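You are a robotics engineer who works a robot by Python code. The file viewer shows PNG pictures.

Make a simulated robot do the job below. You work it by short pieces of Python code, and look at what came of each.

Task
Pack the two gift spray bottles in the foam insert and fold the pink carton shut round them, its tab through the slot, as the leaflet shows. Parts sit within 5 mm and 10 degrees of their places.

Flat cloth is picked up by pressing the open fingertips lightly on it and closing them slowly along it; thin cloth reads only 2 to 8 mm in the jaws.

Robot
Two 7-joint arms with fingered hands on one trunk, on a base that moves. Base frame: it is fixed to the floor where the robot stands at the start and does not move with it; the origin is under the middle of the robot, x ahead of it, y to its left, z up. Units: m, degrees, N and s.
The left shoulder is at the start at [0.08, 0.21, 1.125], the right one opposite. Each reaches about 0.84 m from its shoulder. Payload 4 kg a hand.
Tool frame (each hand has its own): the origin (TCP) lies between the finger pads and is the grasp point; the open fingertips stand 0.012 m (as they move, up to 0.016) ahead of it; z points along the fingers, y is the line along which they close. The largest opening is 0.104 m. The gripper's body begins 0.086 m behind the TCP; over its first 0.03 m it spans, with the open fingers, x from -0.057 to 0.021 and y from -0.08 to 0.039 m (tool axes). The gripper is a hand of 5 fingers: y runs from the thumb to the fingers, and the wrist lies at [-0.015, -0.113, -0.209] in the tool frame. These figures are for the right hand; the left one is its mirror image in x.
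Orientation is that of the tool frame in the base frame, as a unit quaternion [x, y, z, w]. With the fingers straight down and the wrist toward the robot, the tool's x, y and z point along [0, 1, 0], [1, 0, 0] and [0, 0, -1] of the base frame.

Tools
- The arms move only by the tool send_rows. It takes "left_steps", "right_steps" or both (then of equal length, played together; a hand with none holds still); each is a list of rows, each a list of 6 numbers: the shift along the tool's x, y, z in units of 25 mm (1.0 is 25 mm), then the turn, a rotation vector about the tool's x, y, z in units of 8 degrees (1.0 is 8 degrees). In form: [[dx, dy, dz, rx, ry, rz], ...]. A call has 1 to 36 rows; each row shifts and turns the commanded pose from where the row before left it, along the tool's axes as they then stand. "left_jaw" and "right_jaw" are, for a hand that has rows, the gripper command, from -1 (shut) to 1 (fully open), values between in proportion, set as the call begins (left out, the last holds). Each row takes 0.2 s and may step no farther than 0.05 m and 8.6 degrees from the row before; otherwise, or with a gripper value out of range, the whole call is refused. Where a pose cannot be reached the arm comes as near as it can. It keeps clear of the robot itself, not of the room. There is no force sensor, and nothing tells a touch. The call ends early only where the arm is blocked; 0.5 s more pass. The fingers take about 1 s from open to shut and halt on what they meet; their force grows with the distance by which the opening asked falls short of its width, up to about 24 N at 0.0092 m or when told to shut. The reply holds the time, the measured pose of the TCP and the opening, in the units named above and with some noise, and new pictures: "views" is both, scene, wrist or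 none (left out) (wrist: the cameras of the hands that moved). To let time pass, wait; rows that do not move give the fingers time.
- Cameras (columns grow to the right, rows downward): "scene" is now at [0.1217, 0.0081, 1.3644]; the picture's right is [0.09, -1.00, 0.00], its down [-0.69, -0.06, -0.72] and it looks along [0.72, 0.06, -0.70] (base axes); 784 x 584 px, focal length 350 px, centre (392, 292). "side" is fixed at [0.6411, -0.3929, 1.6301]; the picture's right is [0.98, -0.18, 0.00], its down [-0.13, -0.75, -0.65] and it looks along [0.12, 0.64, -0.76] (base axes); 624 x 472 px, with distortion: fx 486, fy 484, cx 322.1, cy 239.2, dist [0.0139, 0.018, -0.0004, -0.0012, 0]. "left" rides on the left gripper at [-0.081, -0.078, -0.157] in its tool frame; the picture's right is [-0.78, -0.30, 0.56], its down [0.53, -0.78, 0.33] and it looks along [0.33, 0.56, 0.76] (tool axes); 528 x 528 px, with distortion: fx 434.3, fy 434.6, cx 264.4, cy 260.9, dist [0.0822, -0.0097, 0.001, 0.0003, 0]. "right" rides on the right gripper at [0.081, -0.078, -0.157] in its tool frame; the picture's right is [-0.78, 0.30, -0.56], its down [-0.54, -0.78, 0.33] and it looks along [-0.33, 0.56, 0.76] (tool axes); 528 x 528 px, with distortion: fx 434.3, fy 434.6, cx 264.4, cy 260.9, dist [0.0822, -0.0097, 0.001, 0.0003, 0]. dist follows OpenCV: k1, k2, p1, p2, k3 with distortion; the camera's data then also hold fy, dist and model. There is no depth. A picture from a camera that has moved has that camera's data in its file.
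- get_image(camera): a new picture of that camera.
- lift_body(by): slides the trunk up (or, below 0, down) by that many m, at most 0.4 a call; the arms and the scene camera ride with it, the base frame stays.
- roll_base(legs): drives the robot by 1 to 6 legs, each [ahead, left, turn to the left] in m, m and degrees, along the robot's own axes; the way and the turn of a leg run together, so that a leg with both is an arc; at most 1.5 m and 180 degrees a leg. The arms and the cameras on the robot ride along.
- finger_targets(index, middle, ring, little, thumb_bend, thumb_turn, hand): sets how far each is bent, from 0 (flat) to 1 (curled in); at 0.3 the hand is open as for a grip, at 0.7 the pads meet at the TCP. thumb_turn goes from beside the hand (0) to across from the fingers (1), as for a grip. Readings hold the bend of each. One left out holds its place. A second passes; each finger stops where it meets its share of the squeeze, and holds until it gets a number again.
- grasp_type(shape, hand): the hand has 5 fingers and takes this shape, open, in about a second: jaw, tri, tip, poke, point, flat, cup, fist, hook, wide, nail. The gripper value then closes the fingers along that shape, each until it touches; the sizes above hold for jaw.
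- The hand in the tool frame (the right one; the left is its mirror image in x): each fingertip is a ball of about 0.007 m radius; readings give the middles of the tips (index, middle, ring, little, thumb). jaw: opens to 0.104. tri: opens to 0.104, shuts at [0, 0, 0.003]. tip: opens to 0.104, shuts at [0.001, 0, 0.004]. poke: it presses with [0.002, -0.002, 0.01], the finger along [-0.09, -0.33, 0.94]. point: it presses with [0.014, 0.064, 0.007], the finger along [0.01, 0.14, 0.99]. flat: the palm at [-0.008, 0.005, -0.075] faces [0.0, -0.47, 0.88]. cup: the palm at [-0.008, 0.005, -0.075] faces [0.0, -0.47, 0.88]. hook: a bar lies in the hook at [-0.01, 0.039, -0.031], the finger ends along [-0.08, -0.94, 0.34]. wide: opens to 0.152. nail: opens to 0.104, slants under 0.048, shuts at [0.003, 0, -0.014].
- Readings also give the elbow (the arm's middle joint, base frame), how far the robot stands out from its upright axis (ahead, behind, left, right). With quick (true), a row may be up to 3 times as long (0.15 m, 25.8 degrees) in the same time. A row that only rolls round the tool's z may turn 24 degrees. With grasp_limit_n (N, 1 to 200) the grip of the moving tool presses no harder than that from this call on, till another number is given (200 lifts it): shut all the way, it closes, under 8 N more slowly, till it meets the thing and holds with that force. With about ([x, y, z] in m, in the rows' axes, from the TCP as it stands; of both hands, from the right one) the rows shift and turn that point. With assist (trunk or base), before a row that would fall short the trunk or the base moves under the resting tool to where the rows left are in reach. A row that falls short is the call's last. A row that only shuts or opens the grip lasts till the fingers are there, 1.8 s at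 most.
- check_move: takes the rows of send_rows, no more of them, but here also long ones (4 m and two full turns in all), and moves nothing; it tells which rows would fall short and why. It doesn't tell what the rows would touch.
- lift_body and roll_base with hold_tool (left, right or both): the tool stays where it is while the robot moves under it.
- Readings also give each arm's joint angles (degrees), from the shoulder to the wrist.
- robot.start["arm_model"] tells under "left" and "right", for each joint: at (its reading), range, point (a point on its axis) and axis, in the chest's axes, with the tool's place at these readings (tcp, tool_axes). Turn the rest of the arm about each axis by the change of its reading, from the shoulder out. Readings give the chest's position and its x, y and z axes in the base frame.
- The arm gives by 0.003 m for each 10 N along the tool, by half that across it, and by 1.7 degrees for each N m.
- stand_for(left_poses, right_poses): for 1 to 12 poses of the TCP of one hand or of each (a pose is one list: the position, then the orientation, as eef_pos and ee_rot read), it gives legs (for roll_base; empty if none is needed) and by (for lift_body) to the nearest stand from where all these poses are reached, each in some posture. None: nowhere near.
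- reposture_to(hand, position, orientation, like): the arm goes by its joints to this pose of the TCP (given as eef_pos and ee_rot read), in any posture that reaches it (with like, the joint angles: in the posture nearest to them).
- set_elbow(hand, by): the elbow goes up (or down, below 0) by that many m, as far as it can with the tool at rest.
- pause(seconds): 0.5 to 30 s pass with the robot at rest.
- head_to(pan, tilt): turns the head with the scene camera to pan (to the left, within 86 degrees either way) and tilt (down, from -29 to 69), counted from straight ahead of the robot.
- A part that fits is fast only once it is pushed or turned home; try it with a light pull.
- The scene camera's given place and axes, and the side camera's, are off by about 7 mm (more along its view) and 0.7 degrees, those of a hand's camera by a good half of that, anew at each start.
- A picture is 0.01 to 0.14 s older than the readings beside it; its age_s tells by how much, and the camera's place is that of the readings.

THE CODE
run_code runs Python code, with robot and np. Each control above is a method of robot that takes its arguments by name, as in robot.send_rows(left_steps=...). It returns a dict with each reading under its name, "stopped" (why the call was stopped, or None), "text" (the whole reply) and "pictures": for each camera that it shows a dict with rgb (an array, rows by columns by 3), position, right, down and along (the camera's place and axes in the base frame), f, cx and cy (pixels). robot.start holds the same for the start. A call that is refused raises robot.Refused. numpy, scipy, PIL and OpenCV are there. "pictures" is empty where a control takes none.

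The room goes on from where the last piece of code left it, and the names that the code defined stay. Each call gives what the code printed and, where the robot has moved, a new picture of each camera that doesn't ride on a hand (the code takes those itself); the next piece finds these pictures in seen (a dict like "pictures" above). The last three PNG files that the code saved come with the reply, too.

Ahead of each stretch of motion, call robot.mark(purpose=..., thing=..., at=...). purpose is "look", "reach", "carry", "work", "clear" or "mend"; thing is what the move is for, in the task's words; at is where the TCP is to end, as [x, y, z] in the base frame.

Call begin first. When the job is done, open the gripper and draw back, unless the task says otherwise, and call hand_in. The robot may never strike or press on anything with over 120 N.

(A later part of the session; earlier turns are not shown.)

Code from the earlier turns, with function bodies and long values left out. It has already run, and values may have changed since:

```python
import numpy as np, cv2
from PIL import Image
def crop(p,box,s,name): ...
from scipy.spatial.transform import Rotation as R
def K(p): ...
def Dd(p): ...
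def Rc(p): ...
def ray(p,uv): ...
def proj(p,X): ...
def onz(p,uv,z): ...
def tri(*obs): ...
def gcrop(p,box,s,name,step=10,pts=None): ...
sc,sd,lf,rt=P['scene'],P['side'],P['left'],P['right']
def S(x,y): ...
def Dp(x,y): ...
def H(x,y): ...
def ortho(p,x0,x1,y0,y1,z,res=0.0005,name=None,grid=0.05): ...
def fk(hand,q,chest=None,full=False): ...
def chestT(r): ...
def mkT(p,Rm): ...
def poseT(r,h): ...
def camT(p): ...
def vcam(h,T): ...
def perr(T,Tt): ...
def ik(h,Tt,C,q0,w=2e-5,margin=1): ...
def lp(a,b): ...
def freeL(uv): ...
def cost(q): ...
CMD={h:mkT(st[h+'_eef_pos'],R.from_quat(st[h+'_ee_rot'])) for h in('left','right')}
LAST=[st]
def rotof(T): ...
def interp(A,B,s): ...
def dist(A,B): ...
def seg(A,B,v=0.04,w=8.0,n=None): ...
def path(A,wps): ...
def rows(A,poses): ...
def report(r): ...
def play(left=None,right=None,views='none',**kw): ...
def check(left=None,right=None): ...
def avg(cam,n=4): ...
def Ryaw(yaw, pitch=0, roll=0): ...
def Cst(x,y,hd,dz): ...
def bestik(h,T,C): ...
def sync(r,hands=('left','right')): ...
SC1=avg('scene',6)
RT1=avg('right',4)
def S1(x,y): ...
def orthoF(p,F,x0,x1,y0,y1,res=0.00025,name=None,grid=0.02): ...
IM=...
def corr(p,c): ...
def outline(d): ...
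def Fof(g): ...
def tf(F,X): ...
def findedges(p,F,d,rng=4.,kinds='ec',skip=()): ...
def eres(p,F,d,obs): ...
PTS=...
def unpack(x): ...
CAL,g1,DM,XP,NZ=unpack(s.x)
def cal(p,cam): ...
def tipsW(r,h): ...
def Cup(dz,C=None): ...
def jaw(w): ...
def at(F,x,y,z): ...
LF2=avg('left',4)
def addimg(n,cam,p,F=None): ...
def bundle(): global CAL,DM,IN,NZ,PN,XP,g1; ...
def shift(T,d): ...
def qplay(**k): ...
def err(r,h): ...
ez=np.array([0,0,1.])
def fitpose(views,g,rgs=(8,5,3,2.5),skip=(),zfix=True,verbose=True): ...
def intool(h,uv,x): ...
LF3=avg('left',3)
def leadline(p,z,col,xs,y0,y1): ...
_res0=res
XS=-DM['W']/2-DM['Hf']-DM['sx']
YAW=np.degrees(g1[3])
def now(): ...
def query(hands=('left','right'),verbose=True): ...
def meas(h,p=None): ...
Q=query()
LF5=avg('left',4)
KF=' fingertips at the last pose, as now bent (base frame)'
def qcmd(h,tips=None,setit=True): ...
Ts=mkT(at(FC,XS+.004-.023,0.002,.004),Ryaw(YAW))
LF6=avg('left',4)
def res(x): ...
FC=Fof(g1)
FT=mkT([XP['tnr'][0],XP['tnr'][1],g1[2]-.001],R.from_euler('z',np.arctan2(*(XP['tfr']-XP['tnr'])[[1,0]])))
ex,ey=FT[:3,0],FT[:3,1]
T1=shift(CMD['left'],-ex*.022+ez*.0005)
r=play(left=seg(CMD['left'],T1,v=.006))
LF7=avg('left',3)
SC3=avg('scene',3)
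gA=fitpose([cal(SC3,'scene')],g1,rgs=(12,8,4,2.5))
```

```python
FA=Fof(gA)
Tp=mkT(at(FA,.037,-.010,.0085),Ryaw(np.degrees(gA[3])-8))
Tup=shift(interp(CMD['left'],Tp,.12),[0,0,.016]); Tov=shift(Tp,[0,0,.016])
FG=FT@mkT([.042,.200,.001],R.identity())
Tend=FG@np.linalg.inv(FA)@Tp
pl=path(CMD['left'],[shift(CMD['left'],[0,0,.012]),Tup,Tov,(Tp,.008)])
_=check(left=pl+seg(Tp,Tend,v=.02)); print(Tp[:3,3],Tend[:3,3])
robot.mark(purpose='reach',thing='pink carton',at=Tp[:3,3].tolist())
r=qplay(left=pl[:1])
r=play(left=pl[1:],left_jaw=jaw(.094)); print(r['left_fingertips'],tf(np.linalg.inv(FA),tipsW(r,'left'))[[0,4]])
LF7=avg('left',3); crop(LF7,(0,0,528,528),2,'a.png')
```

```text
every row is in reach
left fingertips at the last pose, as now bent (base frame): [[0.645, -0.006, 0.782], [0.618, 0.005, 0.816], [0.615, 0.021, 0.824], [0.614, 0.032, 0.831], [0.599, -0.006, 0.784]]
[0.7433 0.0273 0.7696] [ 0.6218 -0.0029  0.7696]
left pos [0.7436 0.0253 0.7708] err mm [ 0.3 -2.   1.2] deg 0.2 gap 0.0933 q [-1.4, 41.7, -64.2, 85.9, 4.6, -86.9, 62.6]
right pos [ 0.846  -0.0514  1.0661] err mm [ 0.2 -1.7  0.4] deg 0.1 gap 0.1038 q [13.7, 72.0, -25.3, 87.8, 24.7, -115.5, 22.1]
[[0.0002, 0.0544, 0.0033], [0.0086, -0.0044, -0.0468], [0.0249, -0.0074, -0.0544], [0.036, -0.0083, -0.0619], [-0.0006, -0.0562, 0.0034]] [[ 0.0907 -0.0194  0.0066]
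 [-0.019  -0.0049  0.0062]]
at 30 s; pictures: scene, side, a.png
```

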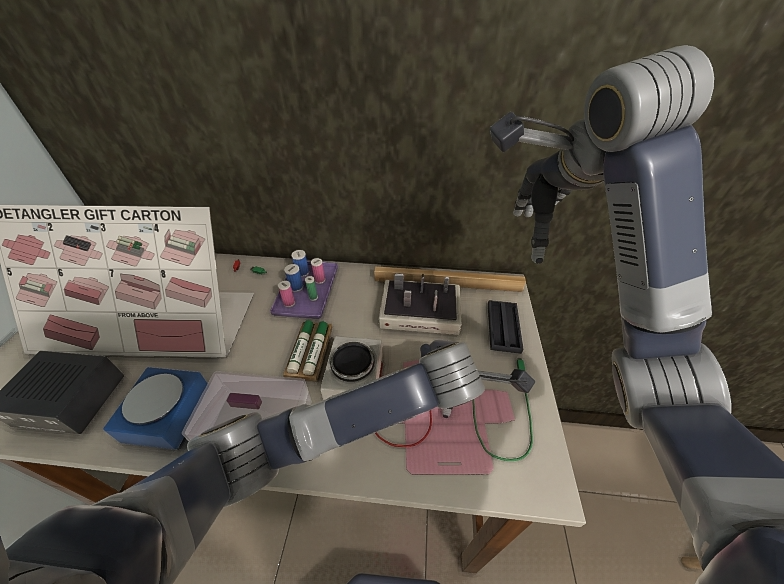

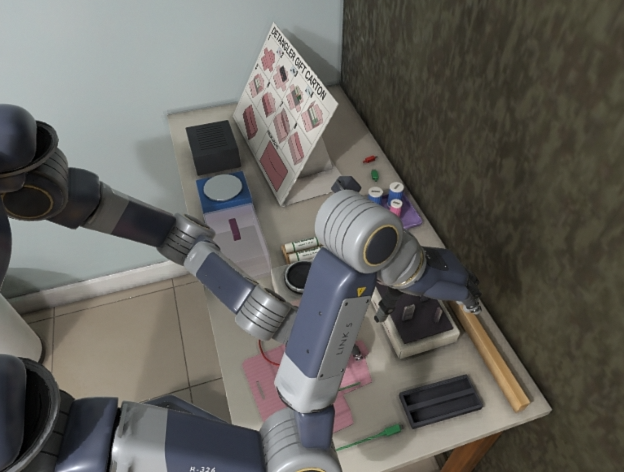

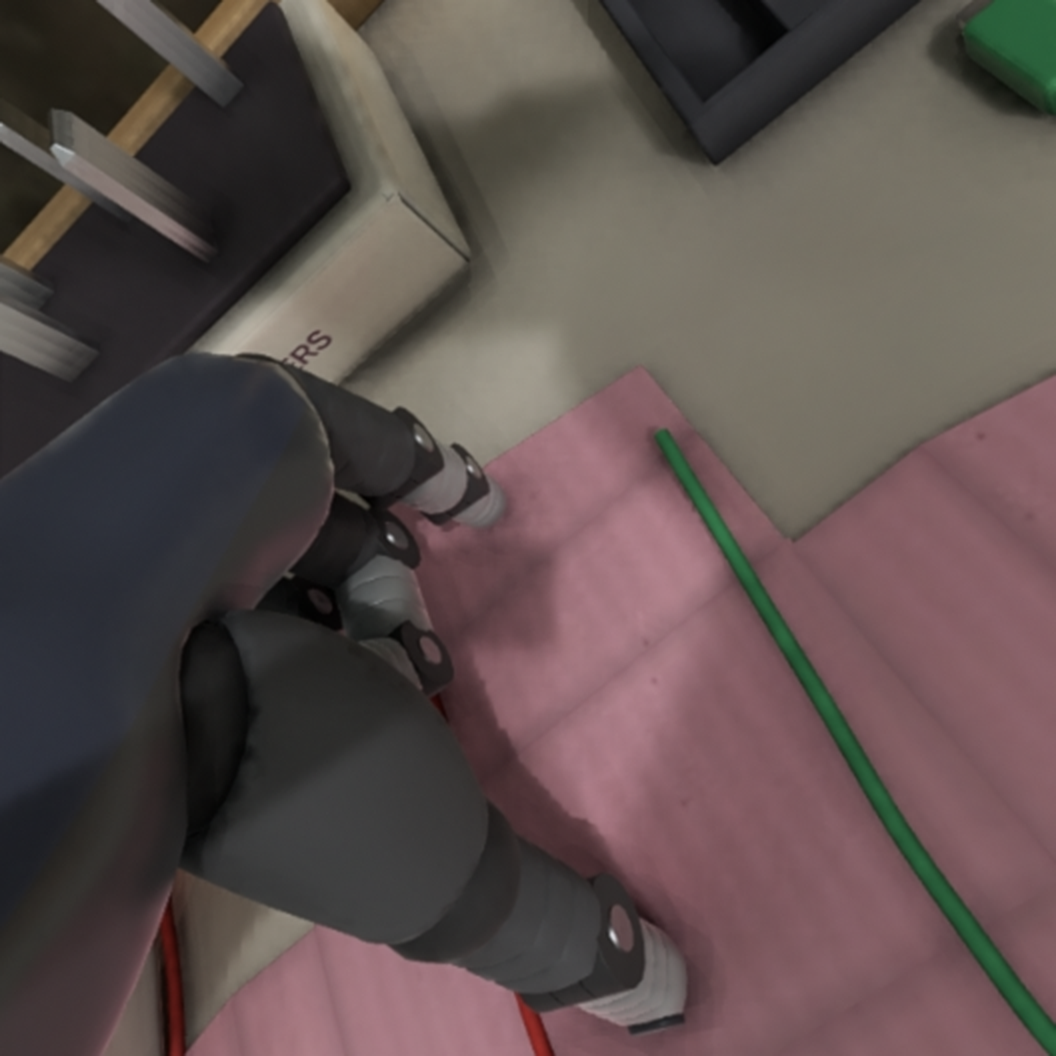

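```python
Tp2=shift(CMD['left'],[0,0,-.002]); Tend2=shift(Tend,[0,0,-.002])
robot.mark(purpose='work',thing='pink carton',at=Tend2[:3,3].tolist())
Tm=interp(Tp2,Tend2,.3)
r=play(left=[Tp2]+seg(Tp2,Tm,v=.012)); print(tipsW(r,'left')[[0,4],2])
def gof(F): return np.r_[F[:3,3],np.arctan2(F[1,0],F[0,0])]
gp=gof(interp(FA,FG,.3)); print(gp)
SC3=avg('scene',3); LF7=avg('left',3); crop(LF7,(0,0,528,528),2,'a.png')
gA=fitpose([cal(SC3,'scene'),cal(LF7,'left')],gp,rgs=(12,8,4,2.5))
```

```text
left pos [0.7073 0.0175 0.7699] err mm [ 0.4 -0.8  2.3] deg 0.4 gap 0.0944 q [-0.7, 37.8, -66.1, 92.1, 1.9, -89.8, 63.1]
right pos [ 0.8461 -0.0512  1.0659] err mm [ 0.3 -1.5  0.2] deg 0.1 gap 0.1038 q [13.7, 72.0, -25.3, 87.7, 24.7, -115.5, 22.1]
[0.7665 0.7668]
[0.6686 0.0202 0.7611 0.2121]
pose [0.6722 0.0225 0.7611] 11.73 table [0.1325 0.2082] [(144, np.float64(0.33)), (63, np.float64(0.3))]
at 32 s; pictures: scene, side, a.png
```

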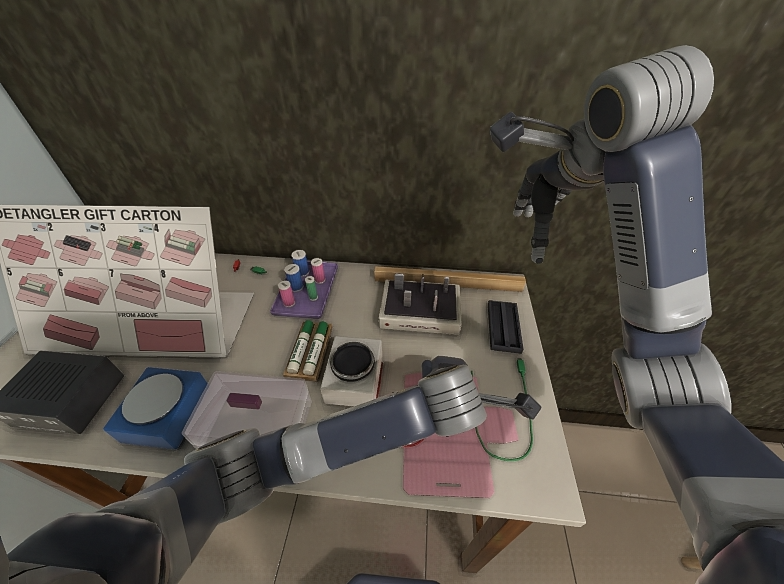

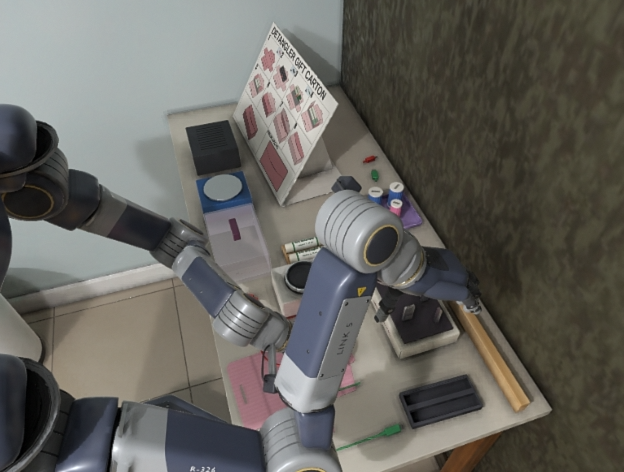

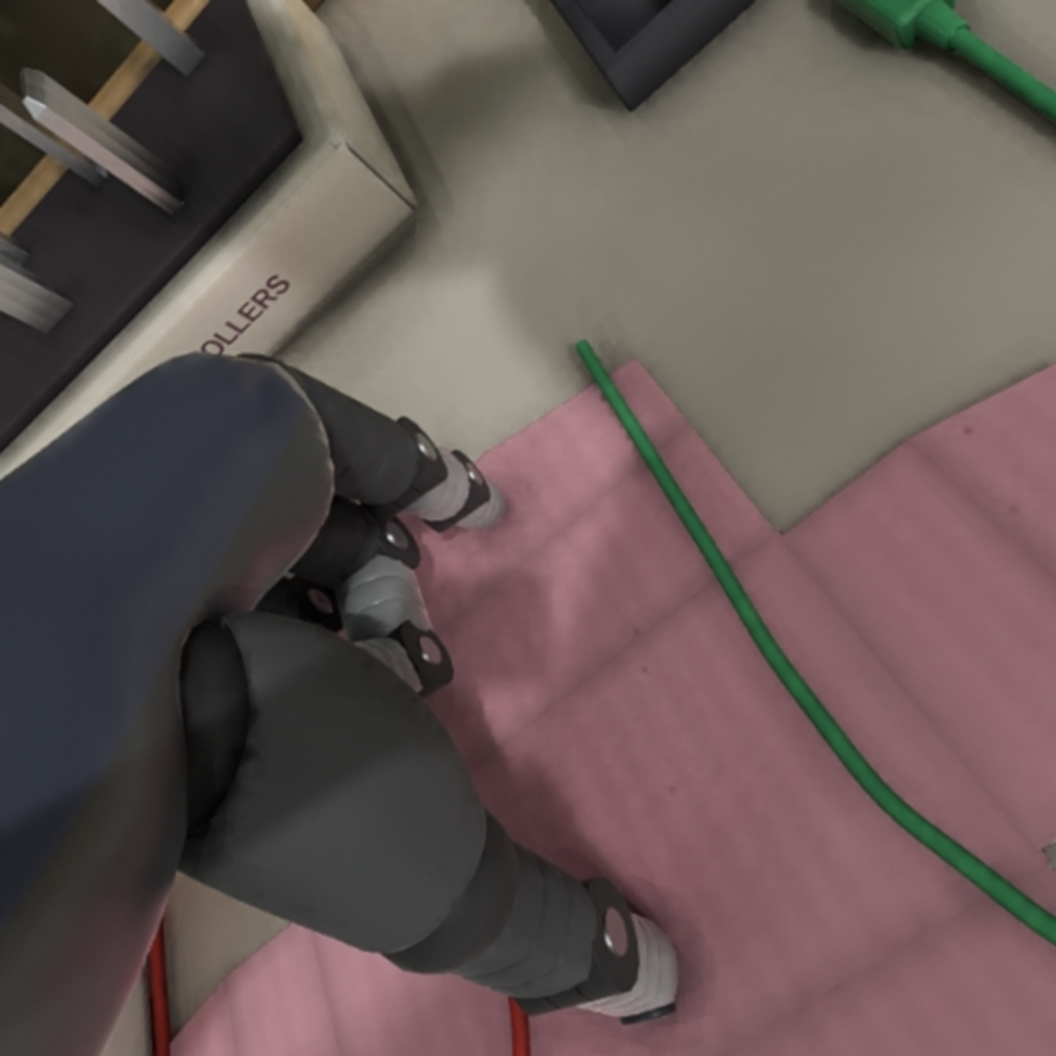

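```python
FA=Fof(gA); FG=FT@mkT([.040,.200,.001],R.identity())
Tend2=FG@np.linalg.inv(FA)@CMD['left']
r=play(left=seg(CMD['left'],Tend2,v=.015)); print(tipsW(r,'left')[[0,4],2])
SC3=avg('scene',3); LF7=avg('left',3); crop(LF7,(0,0,528,528),2,'a.png')
gA=fitpose([cal(LF7,'left')],gof(FG),rgs=(16,10,4,2.5))
```

```text
left pos [ 0.619  -0.0055  0.7709] err mm [ 3.  -0.6  3.3] deg 0.4 gap 0.0909 q [-0.9, 30.3, -75.3, 104.3, -5.5, -97.7, 67.8]
right pos [ 0.8462 -0.051   1.0659] err mm [ 0.4 -1.3  0.2] deg 0.1 gap 0.1038 q [13.7, 72.1, -25.2, 87.6, 24.7, -115.5, 22.1]
[0.7672 0.7682]
pose [0.5796 0.0004 0.7611] 8.81 table [0.0377 0.1991] [(63, np.float64(0.3))]
at 33 s; pictures: scene, side, a.png
```

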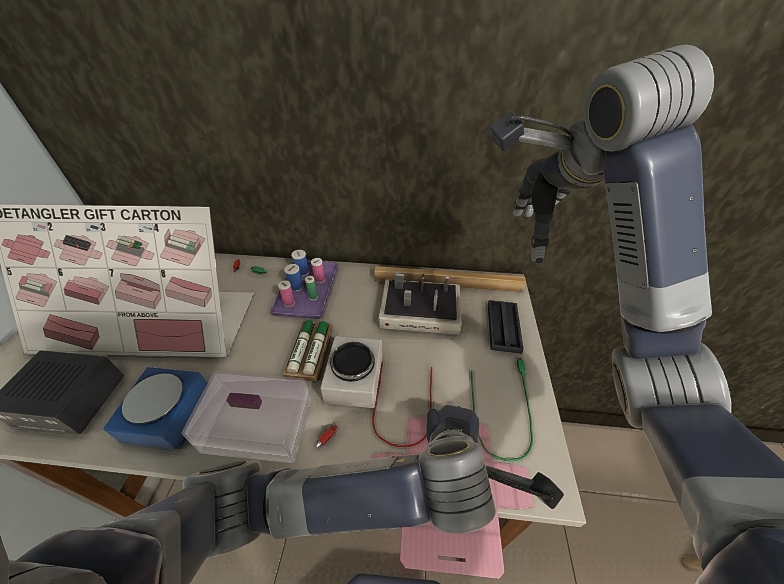

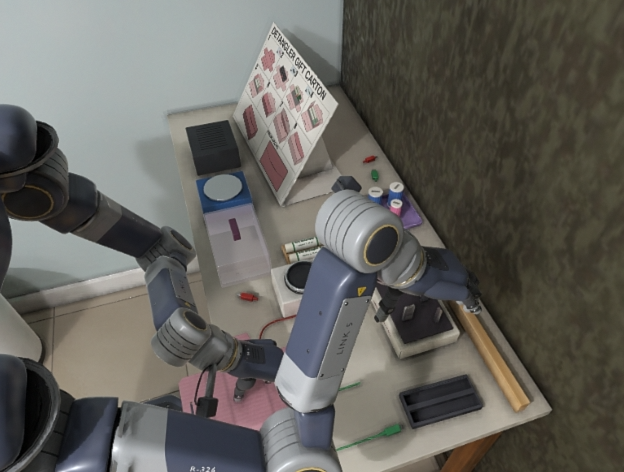

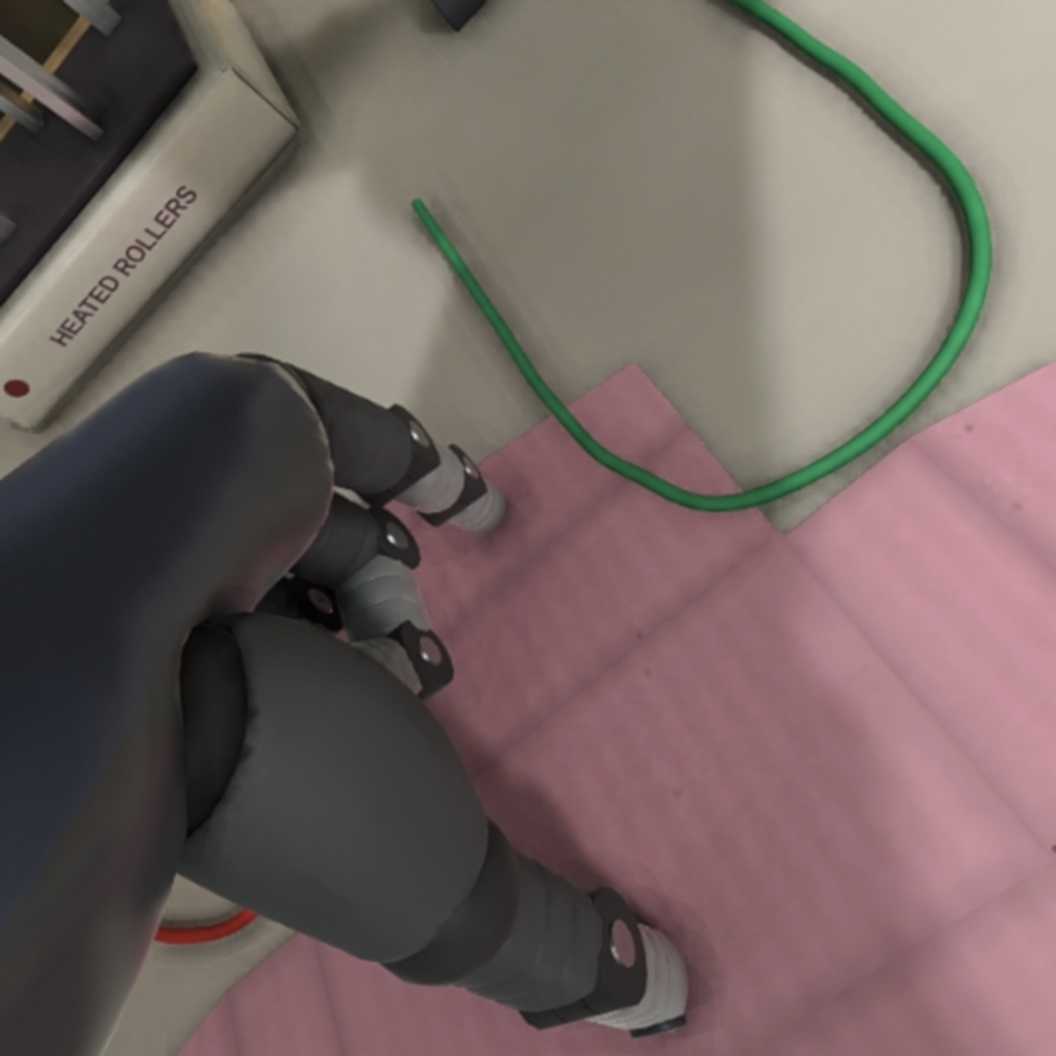

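```python
FT[2,3]=0.7595
FTz=lambda z:FT@mkT([0,0,z],R.identity())
orthoF(cal(RT1,'right'),FTz(.012),.28,.46,.0,.13,res=.0002,name='a.png',grid=.01)
orthoF(cal(LF2,'left'),FTz(.012),.28,.46,.0,.13,res=.0002,name='b.png',grid=.01)
a=orthoF(cal(lf,'left'),FTz(.015),.17,.35,.41,.53,res=.0002,grid=.01); b=orthoF(cal(SC1,'scene'),FTz(.015),.17,.35,.41,.53,res=.0002,grid=.01); c=orthoF(cal(sd,'side'),FTz(.015),.17,.35,.41,.53,res=.0002,grid=.01)
Image.fromarray(np.hstack([np.array(a),np.array(b),np.array(c)])).save('c.png')
print({k:tf(np.linalg.inv(FT),v)[0] for k,v in XP.items()})
```

```text
{'tfr': array([ 0.5557,  0.    , -0.0004]), 'tnr': array([-0.    ,  0.    ,  0.0018]), 'foamNL': array([0.3005, 0.1097, 0.0103]), 'foamFL': array([0.437 , 0.1015, 0.0131]), 'foamFR': array([0.435 , 0.0385, 0.0125]), 'redend': array([0.2426, 0.2329, 0.0057]), 'greenend': array([0.2427, 0.1529, 0.004 ]), 'led': array([0.3306, 0.3333, 0.0221]), 'plugtip': array([0.1024, 0.3965, 0.0079])}
at 33 s; pictures: a.png, b.png, c.png
```

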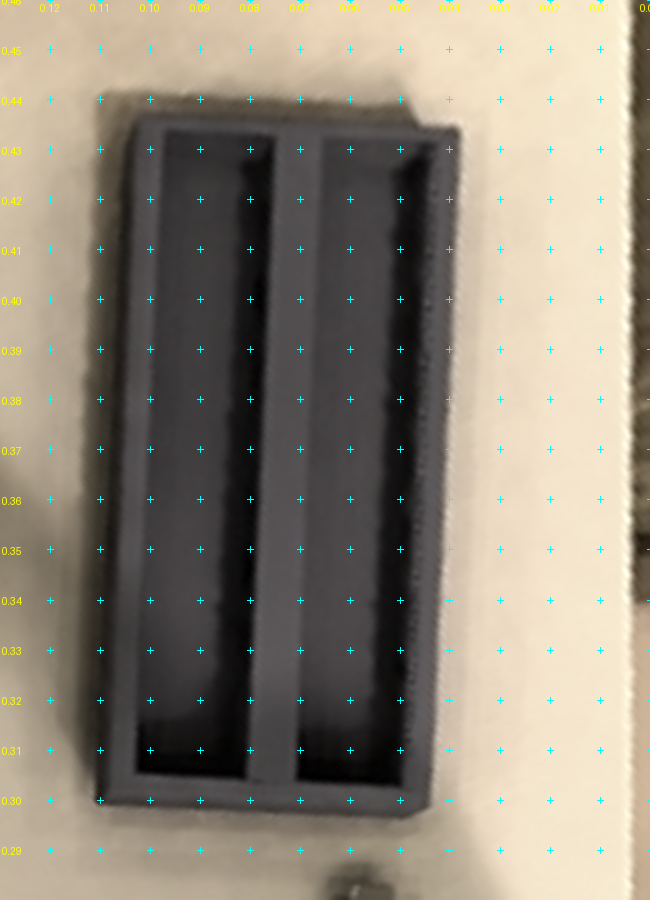

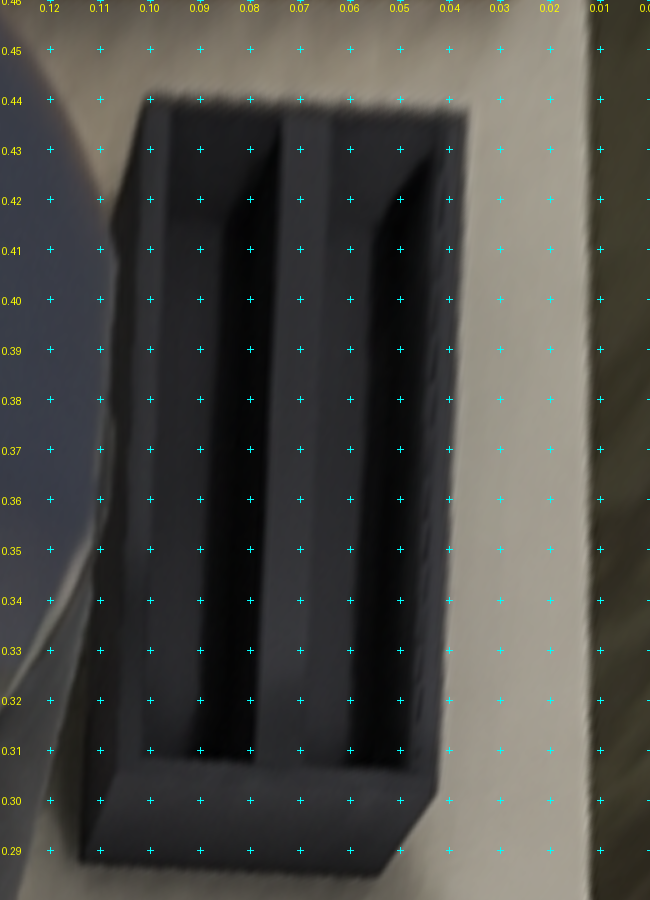

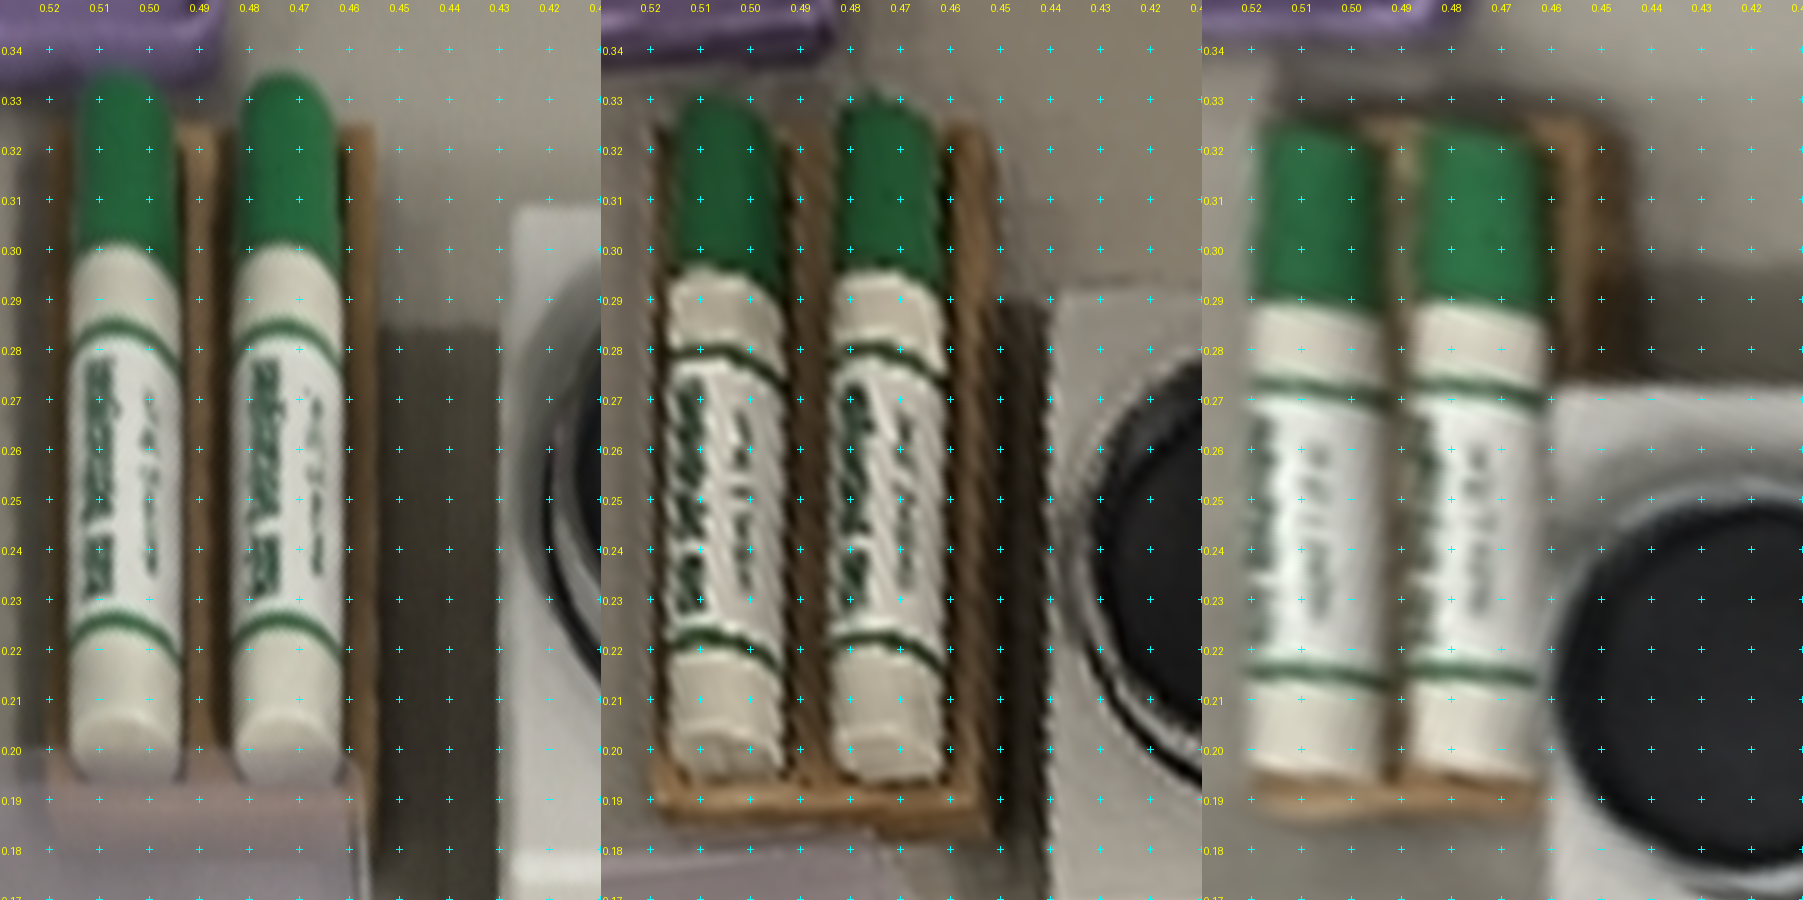

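```python
YT=np.degrees(np.arctan2(ex[1],ex[0])); FA=Fof(gA); FA[2,3]=.7603
Ffoam=FT@mkT([.368,.0735,0],R.from_euler('z',-2.5,degrees=True))
def ikpath(h,poses,q0=None,C=None,every=1):
    q=np.array(LAST[0][h+'_joint angles']) if q0 is None else q0; C=chestT(LAST[0]) if C is None else C; worst=(0,0)
    for i,T in enumerate(poses):
        q,e,a=ik(h,T,C,q); worst=(max(worst[0],e*1000),max(worst[1],a))
    return q.round(0),np.round(worst,1),fk(h,q,C,True)[1][3]
Tg=mkT(at(Ffoam,0,0,.0125),Ryaw(YT-2.5+90,0,-3)); Tpl=mkT(at(FA,0,0,.0125),Ryaw(8.8,0,-3))
p1=path(CMD['right'],[shift(Tg,[0,0,.06]),Tg]); print(ikpath('right',p1)); _=check(right=p1)
p2=path(Tg,[shift(Tg,[0,0,.06]),shift(Tpl,[0,0,.06]),Tpl]); print(ikpath('right',p1+p2))
Tb=mkT(at(FT,.259,.5045,.024),Ryaw(YT+90,-12)); Tb2=mkT(at(FA,.016,0,.024),Ryaw(8.8,-12))
l1=path(CMD['left'],[shift(CMD['left'],[0,0,.12]),shift(Tb,[0,0,.1]),Tb]); print(ikpath('left',l1)); _=check(left=l1)
l2=path(Tb,[shift(Tb,[0,0,.1]),shift(Tb2,[0,0,.1]),Tb2]); print(ikpath('left',l1+l2)); _=check(left=l1+l2)
r1=path(Tpl,[shift(Tpl,[0,0,.12]),shift(Tb,[0,0,.1]),Tb]); print(ikpath('right',p1+p2+r1))
```

```text
(array([ 14.,  68., -25.,  16.,  60., -85., -99.]), array([0., 0.]), array([ 0.639 , -0.2078,  0.9975]))
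every row is in reach
right fingertips at the last pose, as now bent (base frame): [[0.913, -0.021, 0.769], [0.93, -0.018, 0.769], [0.946, -0.017, 0.774], [0.96, -0.017, 0.793], [0.93, -0.137, 0.77]]
(array([  1., -16., -41., 127., -34., -85.,  30.]), array([0., 0.]), array([ 0.2755, -0.2023,  0.8399]))
(array([  31.,   69.,  -86.,   71.,   49., -103.,  127.]), array([0., 0.]), array([0.5037, 0.435 , 1.0181]))
every row is in reach
left fingertips at the last pose, as now bent (base frame): [[0.75, 0.383, 0.768], [0.747, 0.337, 0.829], [0.731, 0.333, 0.838], [0.72, 0.332, 0.845], [0.764, 0.278, 0.792]]
(array([ -0.,  70., -99., 103.,  45., -93., 105.]), array([0., 0.]), array([0.5785, 0.3031, 1.0263]))
every row is in reach
left fingertips at the last pose, as now bent (base frame): [[0.646, 0.01, 0.769], [0.6, 0.012, 0.831], [0.596, 0.027, 0.839], [0.595, 0.038, 0.846], [0.541, -0.007, 0.793]]
(array([-39.,  78.,  33.,   3., -12., -63., -58.]), array([7.8, 2.5]), array([0.5542, 0.0477, 1.0453]))
at 33 s; pictures: scene, side
```

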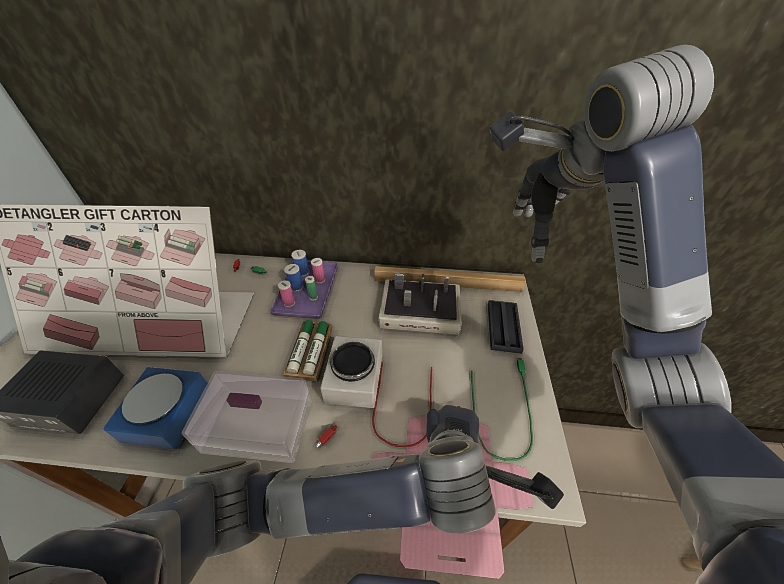

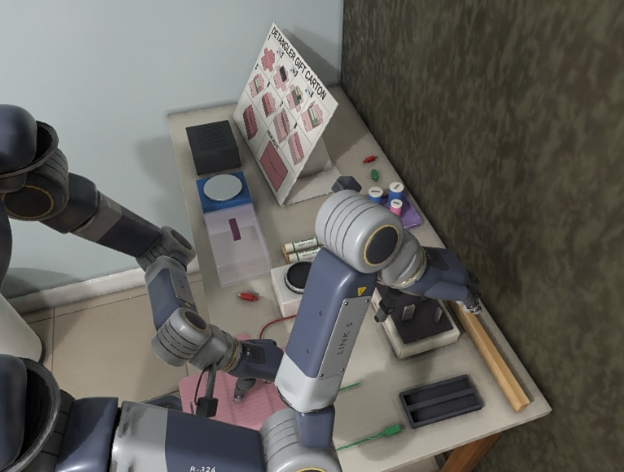

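```python
def smooth(A,wps,v=.04,w=8.0,blend=2):
    # polyline in pose space with rounded corners
    ps=[A]+path(A,wps)
    for k in range(blend):
        ps=[ps[0]]+[interp(interp(ps[i-1],ps[i+1],.5),ps[i],.5) for i in range(1,len(ps)-1)]+[ps[-1]]
    return ps[1:]
Tbh=mkT(at(FT,.259,.50,.125),Ryaw(YT+90,-8))
L0=shift(CMD['left'],[0,0,.02])
pl=[shift(CMD['left'],[0,0,.006]),L0]+smooth(L0,[mkT([.64,.08,.89],Ryaw(20)),Tbh])
Tgh=shift(Tg,[0,0,.045])
pr=seg(CMD['right'],Tgh,n=len(pl))
_=check(left=pl,right=pr)
robot.mark(purpose='reach',thing='foam insert',at=Tgh[:3,3].tolist())
r=play(left=pl,right=pr,right_jaw=jaw(.086))
RT3=avg('right',4); LF8=avg('left',4); SC4=avg('scene',4)
crop(RT3,(0,0,528,528),2,'a.png'); crop(LF8,(0,0,528,528),2,'b.png'); print(r['right_fingertips'])
```

```text
every row is in reach
left fingertips at the last pose, as now bent (base frame): [[0.75, 0.379, 0.873], [0.748, 0.329, 0.931], [0.733, 0.325, 0.939], [0.722, 0.324, 0.947], [0.765, 0.273, 0.89]]
right fingertips at the last pose, as now bent (base frame): [[0.913, -0.021, 0.814], [0.93, -0.018, 0.814], [0.946, -0.017, 0.819], [0.961, -0.018, 0.838], [0.93, -0.137, 0.815]]
left pos [0.7586 0.3288 0.8827] err mm [ 1.2 -0.1 -1.8] deg 0.2 gap 0.0903 q [28.9, 92.6, -97.5, 76.3, 73.6, -103.8, 134.4]
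right pos [ 0.9238 -0.0783  0.8163] err mm [-0.2  0.3 -0.7] deg 0.1 gap 0.0851 q [16.9, 67.8, -26.3, 27.1, 61.2, -90.2, -91.8]
[[0.0064, 0.0497, 0.004], [-0.0107, 0.0497, 0.0042], [-0.027, 0.0511, -0.0002], [-0.0438, 0.0516, -0.0162], [0.0001, -0.0512, 0.0035]]
at 38 s; pictures: scene, side, a.png, b.png
```

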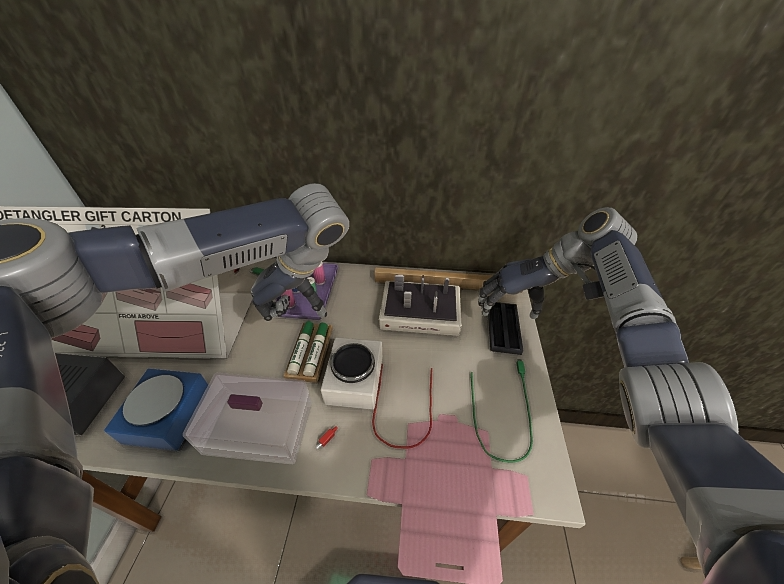

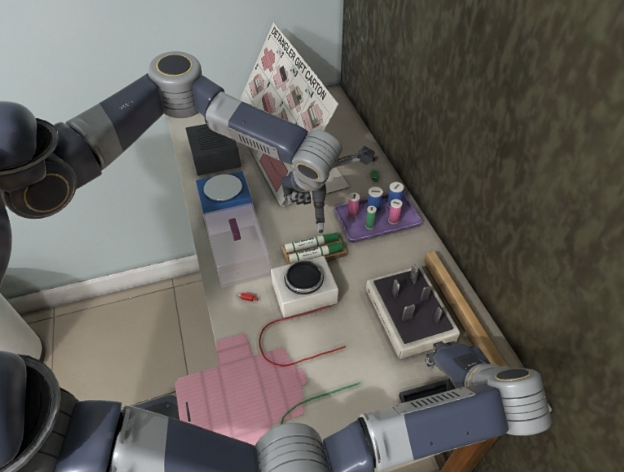

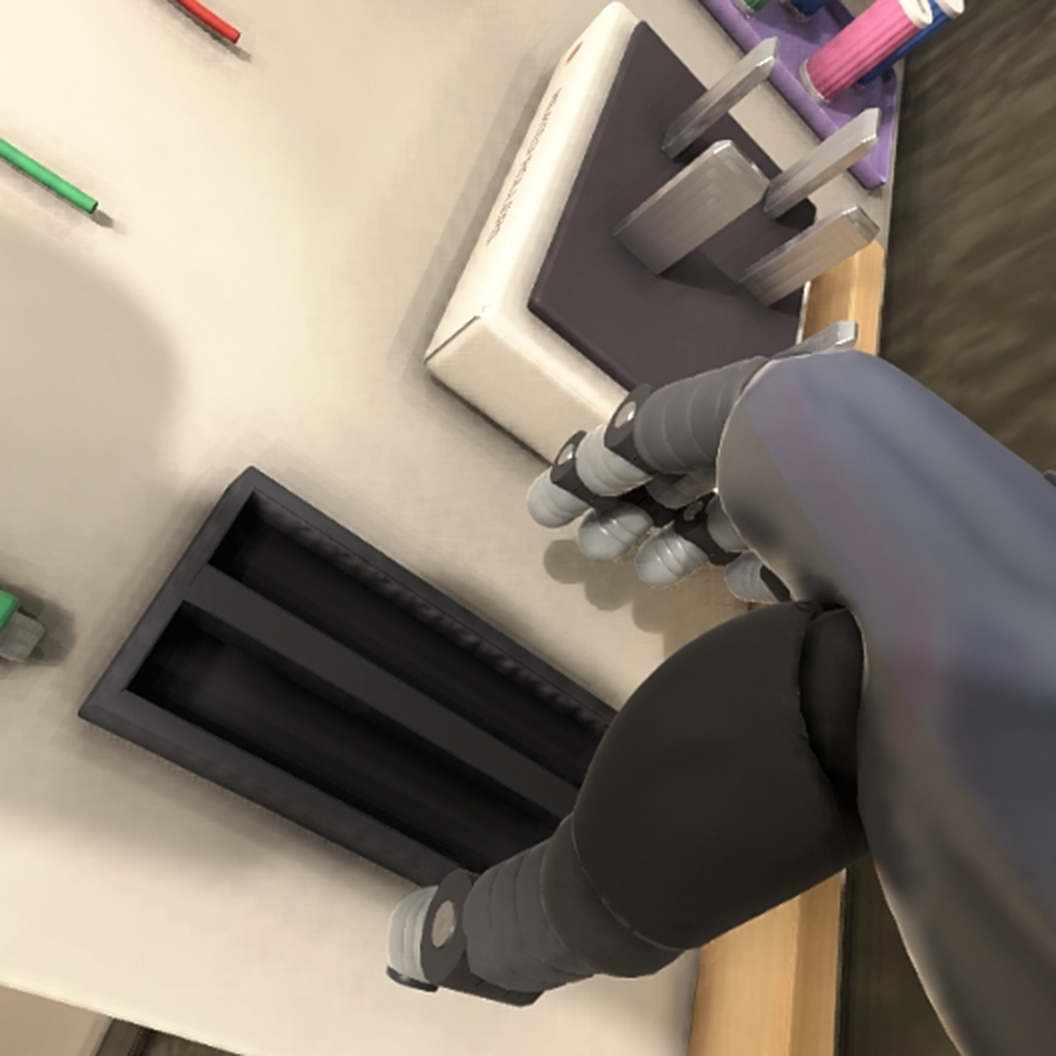

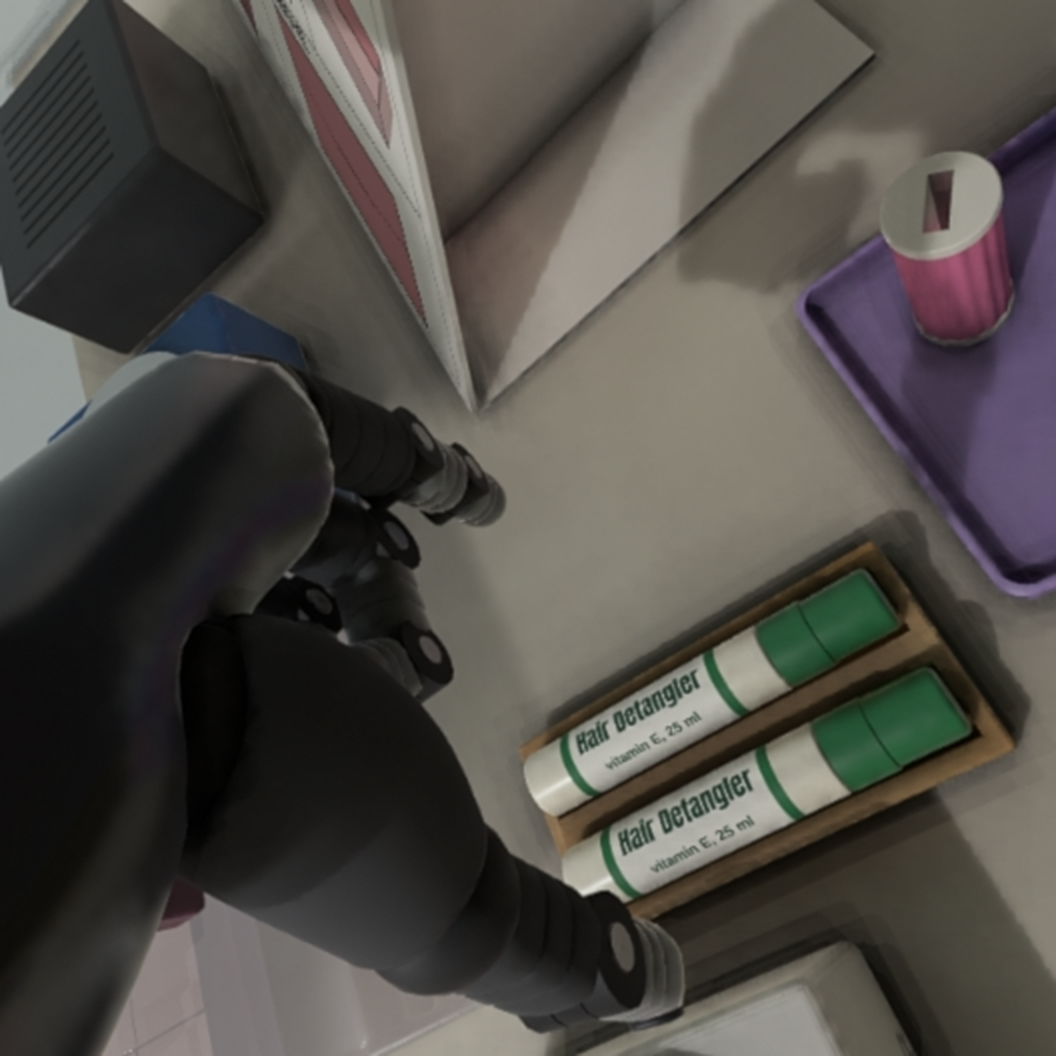

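```python
SD4=avg('side',4)
def addpts(n,cam,p,d):
    IM[n]=(cam,p); NZ[n]=np.zeros(6)
    for k,uv in d.items(): PTS.setdefault(k,{})[n]=uv
del PTS['foamNL']; del XP['foamNL']
addpts('RT3','right',RT3,{'redend':H(238,38),'greenend':H(96,208),'led':H(573,51),'rb':H(425,360),'foamNLin':H(254,487)})
addpts('LF3','left',LF3,{'rb':H(417,346),'greenend':H(623,495),'foamNLin':H(625,188)})
addpts('LF7','left',LF7,{'rb':H(299,127),'greenend':H(417,202),'led':H(17,389)})
addpts('LF5','left',LF5,{'greenend':H(562,124),'redend':H(377,268),'led':H(154,239)})
PTS['foamNLin']['RT1']=H(204,795); PTS['rb']['RT1']=H(89,676); PTS['rb']['rt0']=H(158,185)
def res(x): return np.r_[_res0(x),(x[26]-.7603)/.0007]
bundle()
for n,(c,p) in IM.items():
    pp=corr(p,CAL[c]+NZ[n]); print(n,(NZ[n][:3]*1000).round(1),{k:(proj(pp,XP[k])[0]-v[n]).round(1).tolist() for k,v in PTS.items() if n in v})
FT=mkT([XP['tnr'][0],XP['tnr'][1],g1[2]-.001],R.from_euler('z',np.arctan2(*(XP['tfr']-XP['tnr'])[[1,0]]))); ex,ey=FT[:3,0],FT[:3,1]
gA[2]=g1[2]
for v in([cal(SC4,'scene')],[cal(SD4,'side')],[cal(SC4,'scene'),cal(SD4,'side')]): gA=fitpose(v,gA,zfix=True)
print(tf(np.linalg.inv(FT),XP['foamNLin']))
orthoF(cal(RT3,'right'),FTz(.0135),.28,.46,.0,.13,res=.0002,name='a.png',grid=.01)
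orthoF(cal(RT1,'right'),FTz(.0135),.28,.46,.0,.13,res=.0002,name='b.png',grid=.01)
orthoF(cal(SC4,'scene'),Fof(gA),-.135,.125,-.15,.15,res=.0003,name='c.png')
```

```text
scene [-0.4 -0.1 -2.6] [-0.51  0.45  0.03] [2.3 2.  1.4]
side [ 2.5  0.5 -2.9] [0.43 0.4  0.1 ] [3.9 3.9 2. ]
left [ 0.5 -1.2  4.4] [-0.2   0.03  0.43] [0.8 0.8 0.8]
right [-1.5  0.6  1.4] [0.12 0.35 0.09] [1.3 1.  1.1]
[0.7243 0.0294 0.7604 0.2338] 13.395487492699559 [0.0007 0.0007 0.0007 0.0016]
{'W': 70.4, 'L': 142.6, 'Hf': 32.4, 'A': 51.1, 'ch': 8.3, 'Hb': 34.6, 'B1': 25.2, 'B2': 35.5, 'w1': 25.2, 'Tl': 13.7, 'w2': 18.0, 'He': 30.0, 'we': 33.5, 'Dl': 26.0, 'wd': 27.5, 'sx': 34.0, 'sw': 4.2, 'sl': 38.0}
sc0 [ 0.  -0.1  0. ] {'tnr': [-0.5, -0.3], 'foamFL': [0.9, -0.1], 'foamFR': [-0.1, 0.2], 'redend': [-0.1, 0.3], 'greenend': [0.1, -0.4], 'led': [0.1, 0.2], 'plugtip': [0.3, 0.0]}
sd0 [ 0.  0. -0.] {'tfr': [-0.2, 0.2], 'foamFL': [-0.6, 0.2], 'redend': [0.1, -0.3], 'greenend': [0.6, -0.8], 'plugtip': [0.1, -0.1]}
lf0 [-0. -0. -0.] {'redend': [-0.0, -0.3], 'led': [0.5, 0.5], 'plugtip': [0.3, -0.0]}
rt0 [-0.2 -0.  -0.1] {'tfr': [0.2, -0.0], 'tnr': [0.6, 0.3], 'foamFL': [0.3, 0.2], 'foamFR': [0.0, 0.5], 'greenend': [0.1, -1.1], 'rb': [-0.1, 0.2]}
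SC1 [-0.   0.1 -0. ] {'tnr': [-0.8, 0.2], 'redend': [0.2, 0.4], 'greenend': [0.4, 0.1]}
RT1 [ 0.2 -0.1  0.1] {'tfr': [-0.1, -0.2], 'foamFL': [1.5, 0.5], 'foamFR': [0.2, 0.1], 'rb': [1.4, -0.1], 'foamNLin': [0.0, 0.6]}
LF1 [ 0.4 -0.2 -0.1] {'foamFL': [0.1, 0.3], 'foamFR': [-0.0, -0.3], 'redend': [0.1, 0.5], 'greenend': [0.2, -0.5], 'led': [0.2, 0.0], 'plugtip': [-0.2, 0.2]}
LF2 [ 0.  -0.1  0.1] {'foamFL': [-0.7, 1.7], 'foamFR': [-0.3, 0.5]}
RT3 [ 0.   0.2 -0. ] {'redend': [-0.1, 0.1], 'greenend': [-0.3, 0.1], 'led': [0.5, -0.1], 'rb': [-0.2, 0.1], 'foamNLin': [0.2, 0.1]}
LF3 [-0.1  0.7  0.1] {'greenend': [-0.2, 0.1], 'rb': [-0.1, 1.0], 'foamNLin': [-0.0, 0.1]}
LF7 [0.2 0.  0. ] {'greenend': [0.7, 0.4], 'led': [0.2, -0.2], 'rb': [-0.4, -0.2]}
LF5 [-0.4 -0.1 -0.1] {'redend': [-0.1, -0.1], 'greenend': [-0.4, -0.0], 'led': [-0.4, -0.0]}
pose [0.5726 0.0006 0.7604] 7.98 table [0.0302 0.2007] [(167, np.float64(0.13))]
pose [0.5719 0.0009 0.7604] 7.7 table [0.0296 0.2011] [(155, np.float64(0.1))]
pose [0.5724 0.0007 0.7604] 7.93 table [0.03   0.2008] [(167, np.float64(0.15)), (155, np.float64(0.15))]
[[0.3055 0.1037 0.0149]]
at 38 s; pictures: a.png, b.png, c.png
```

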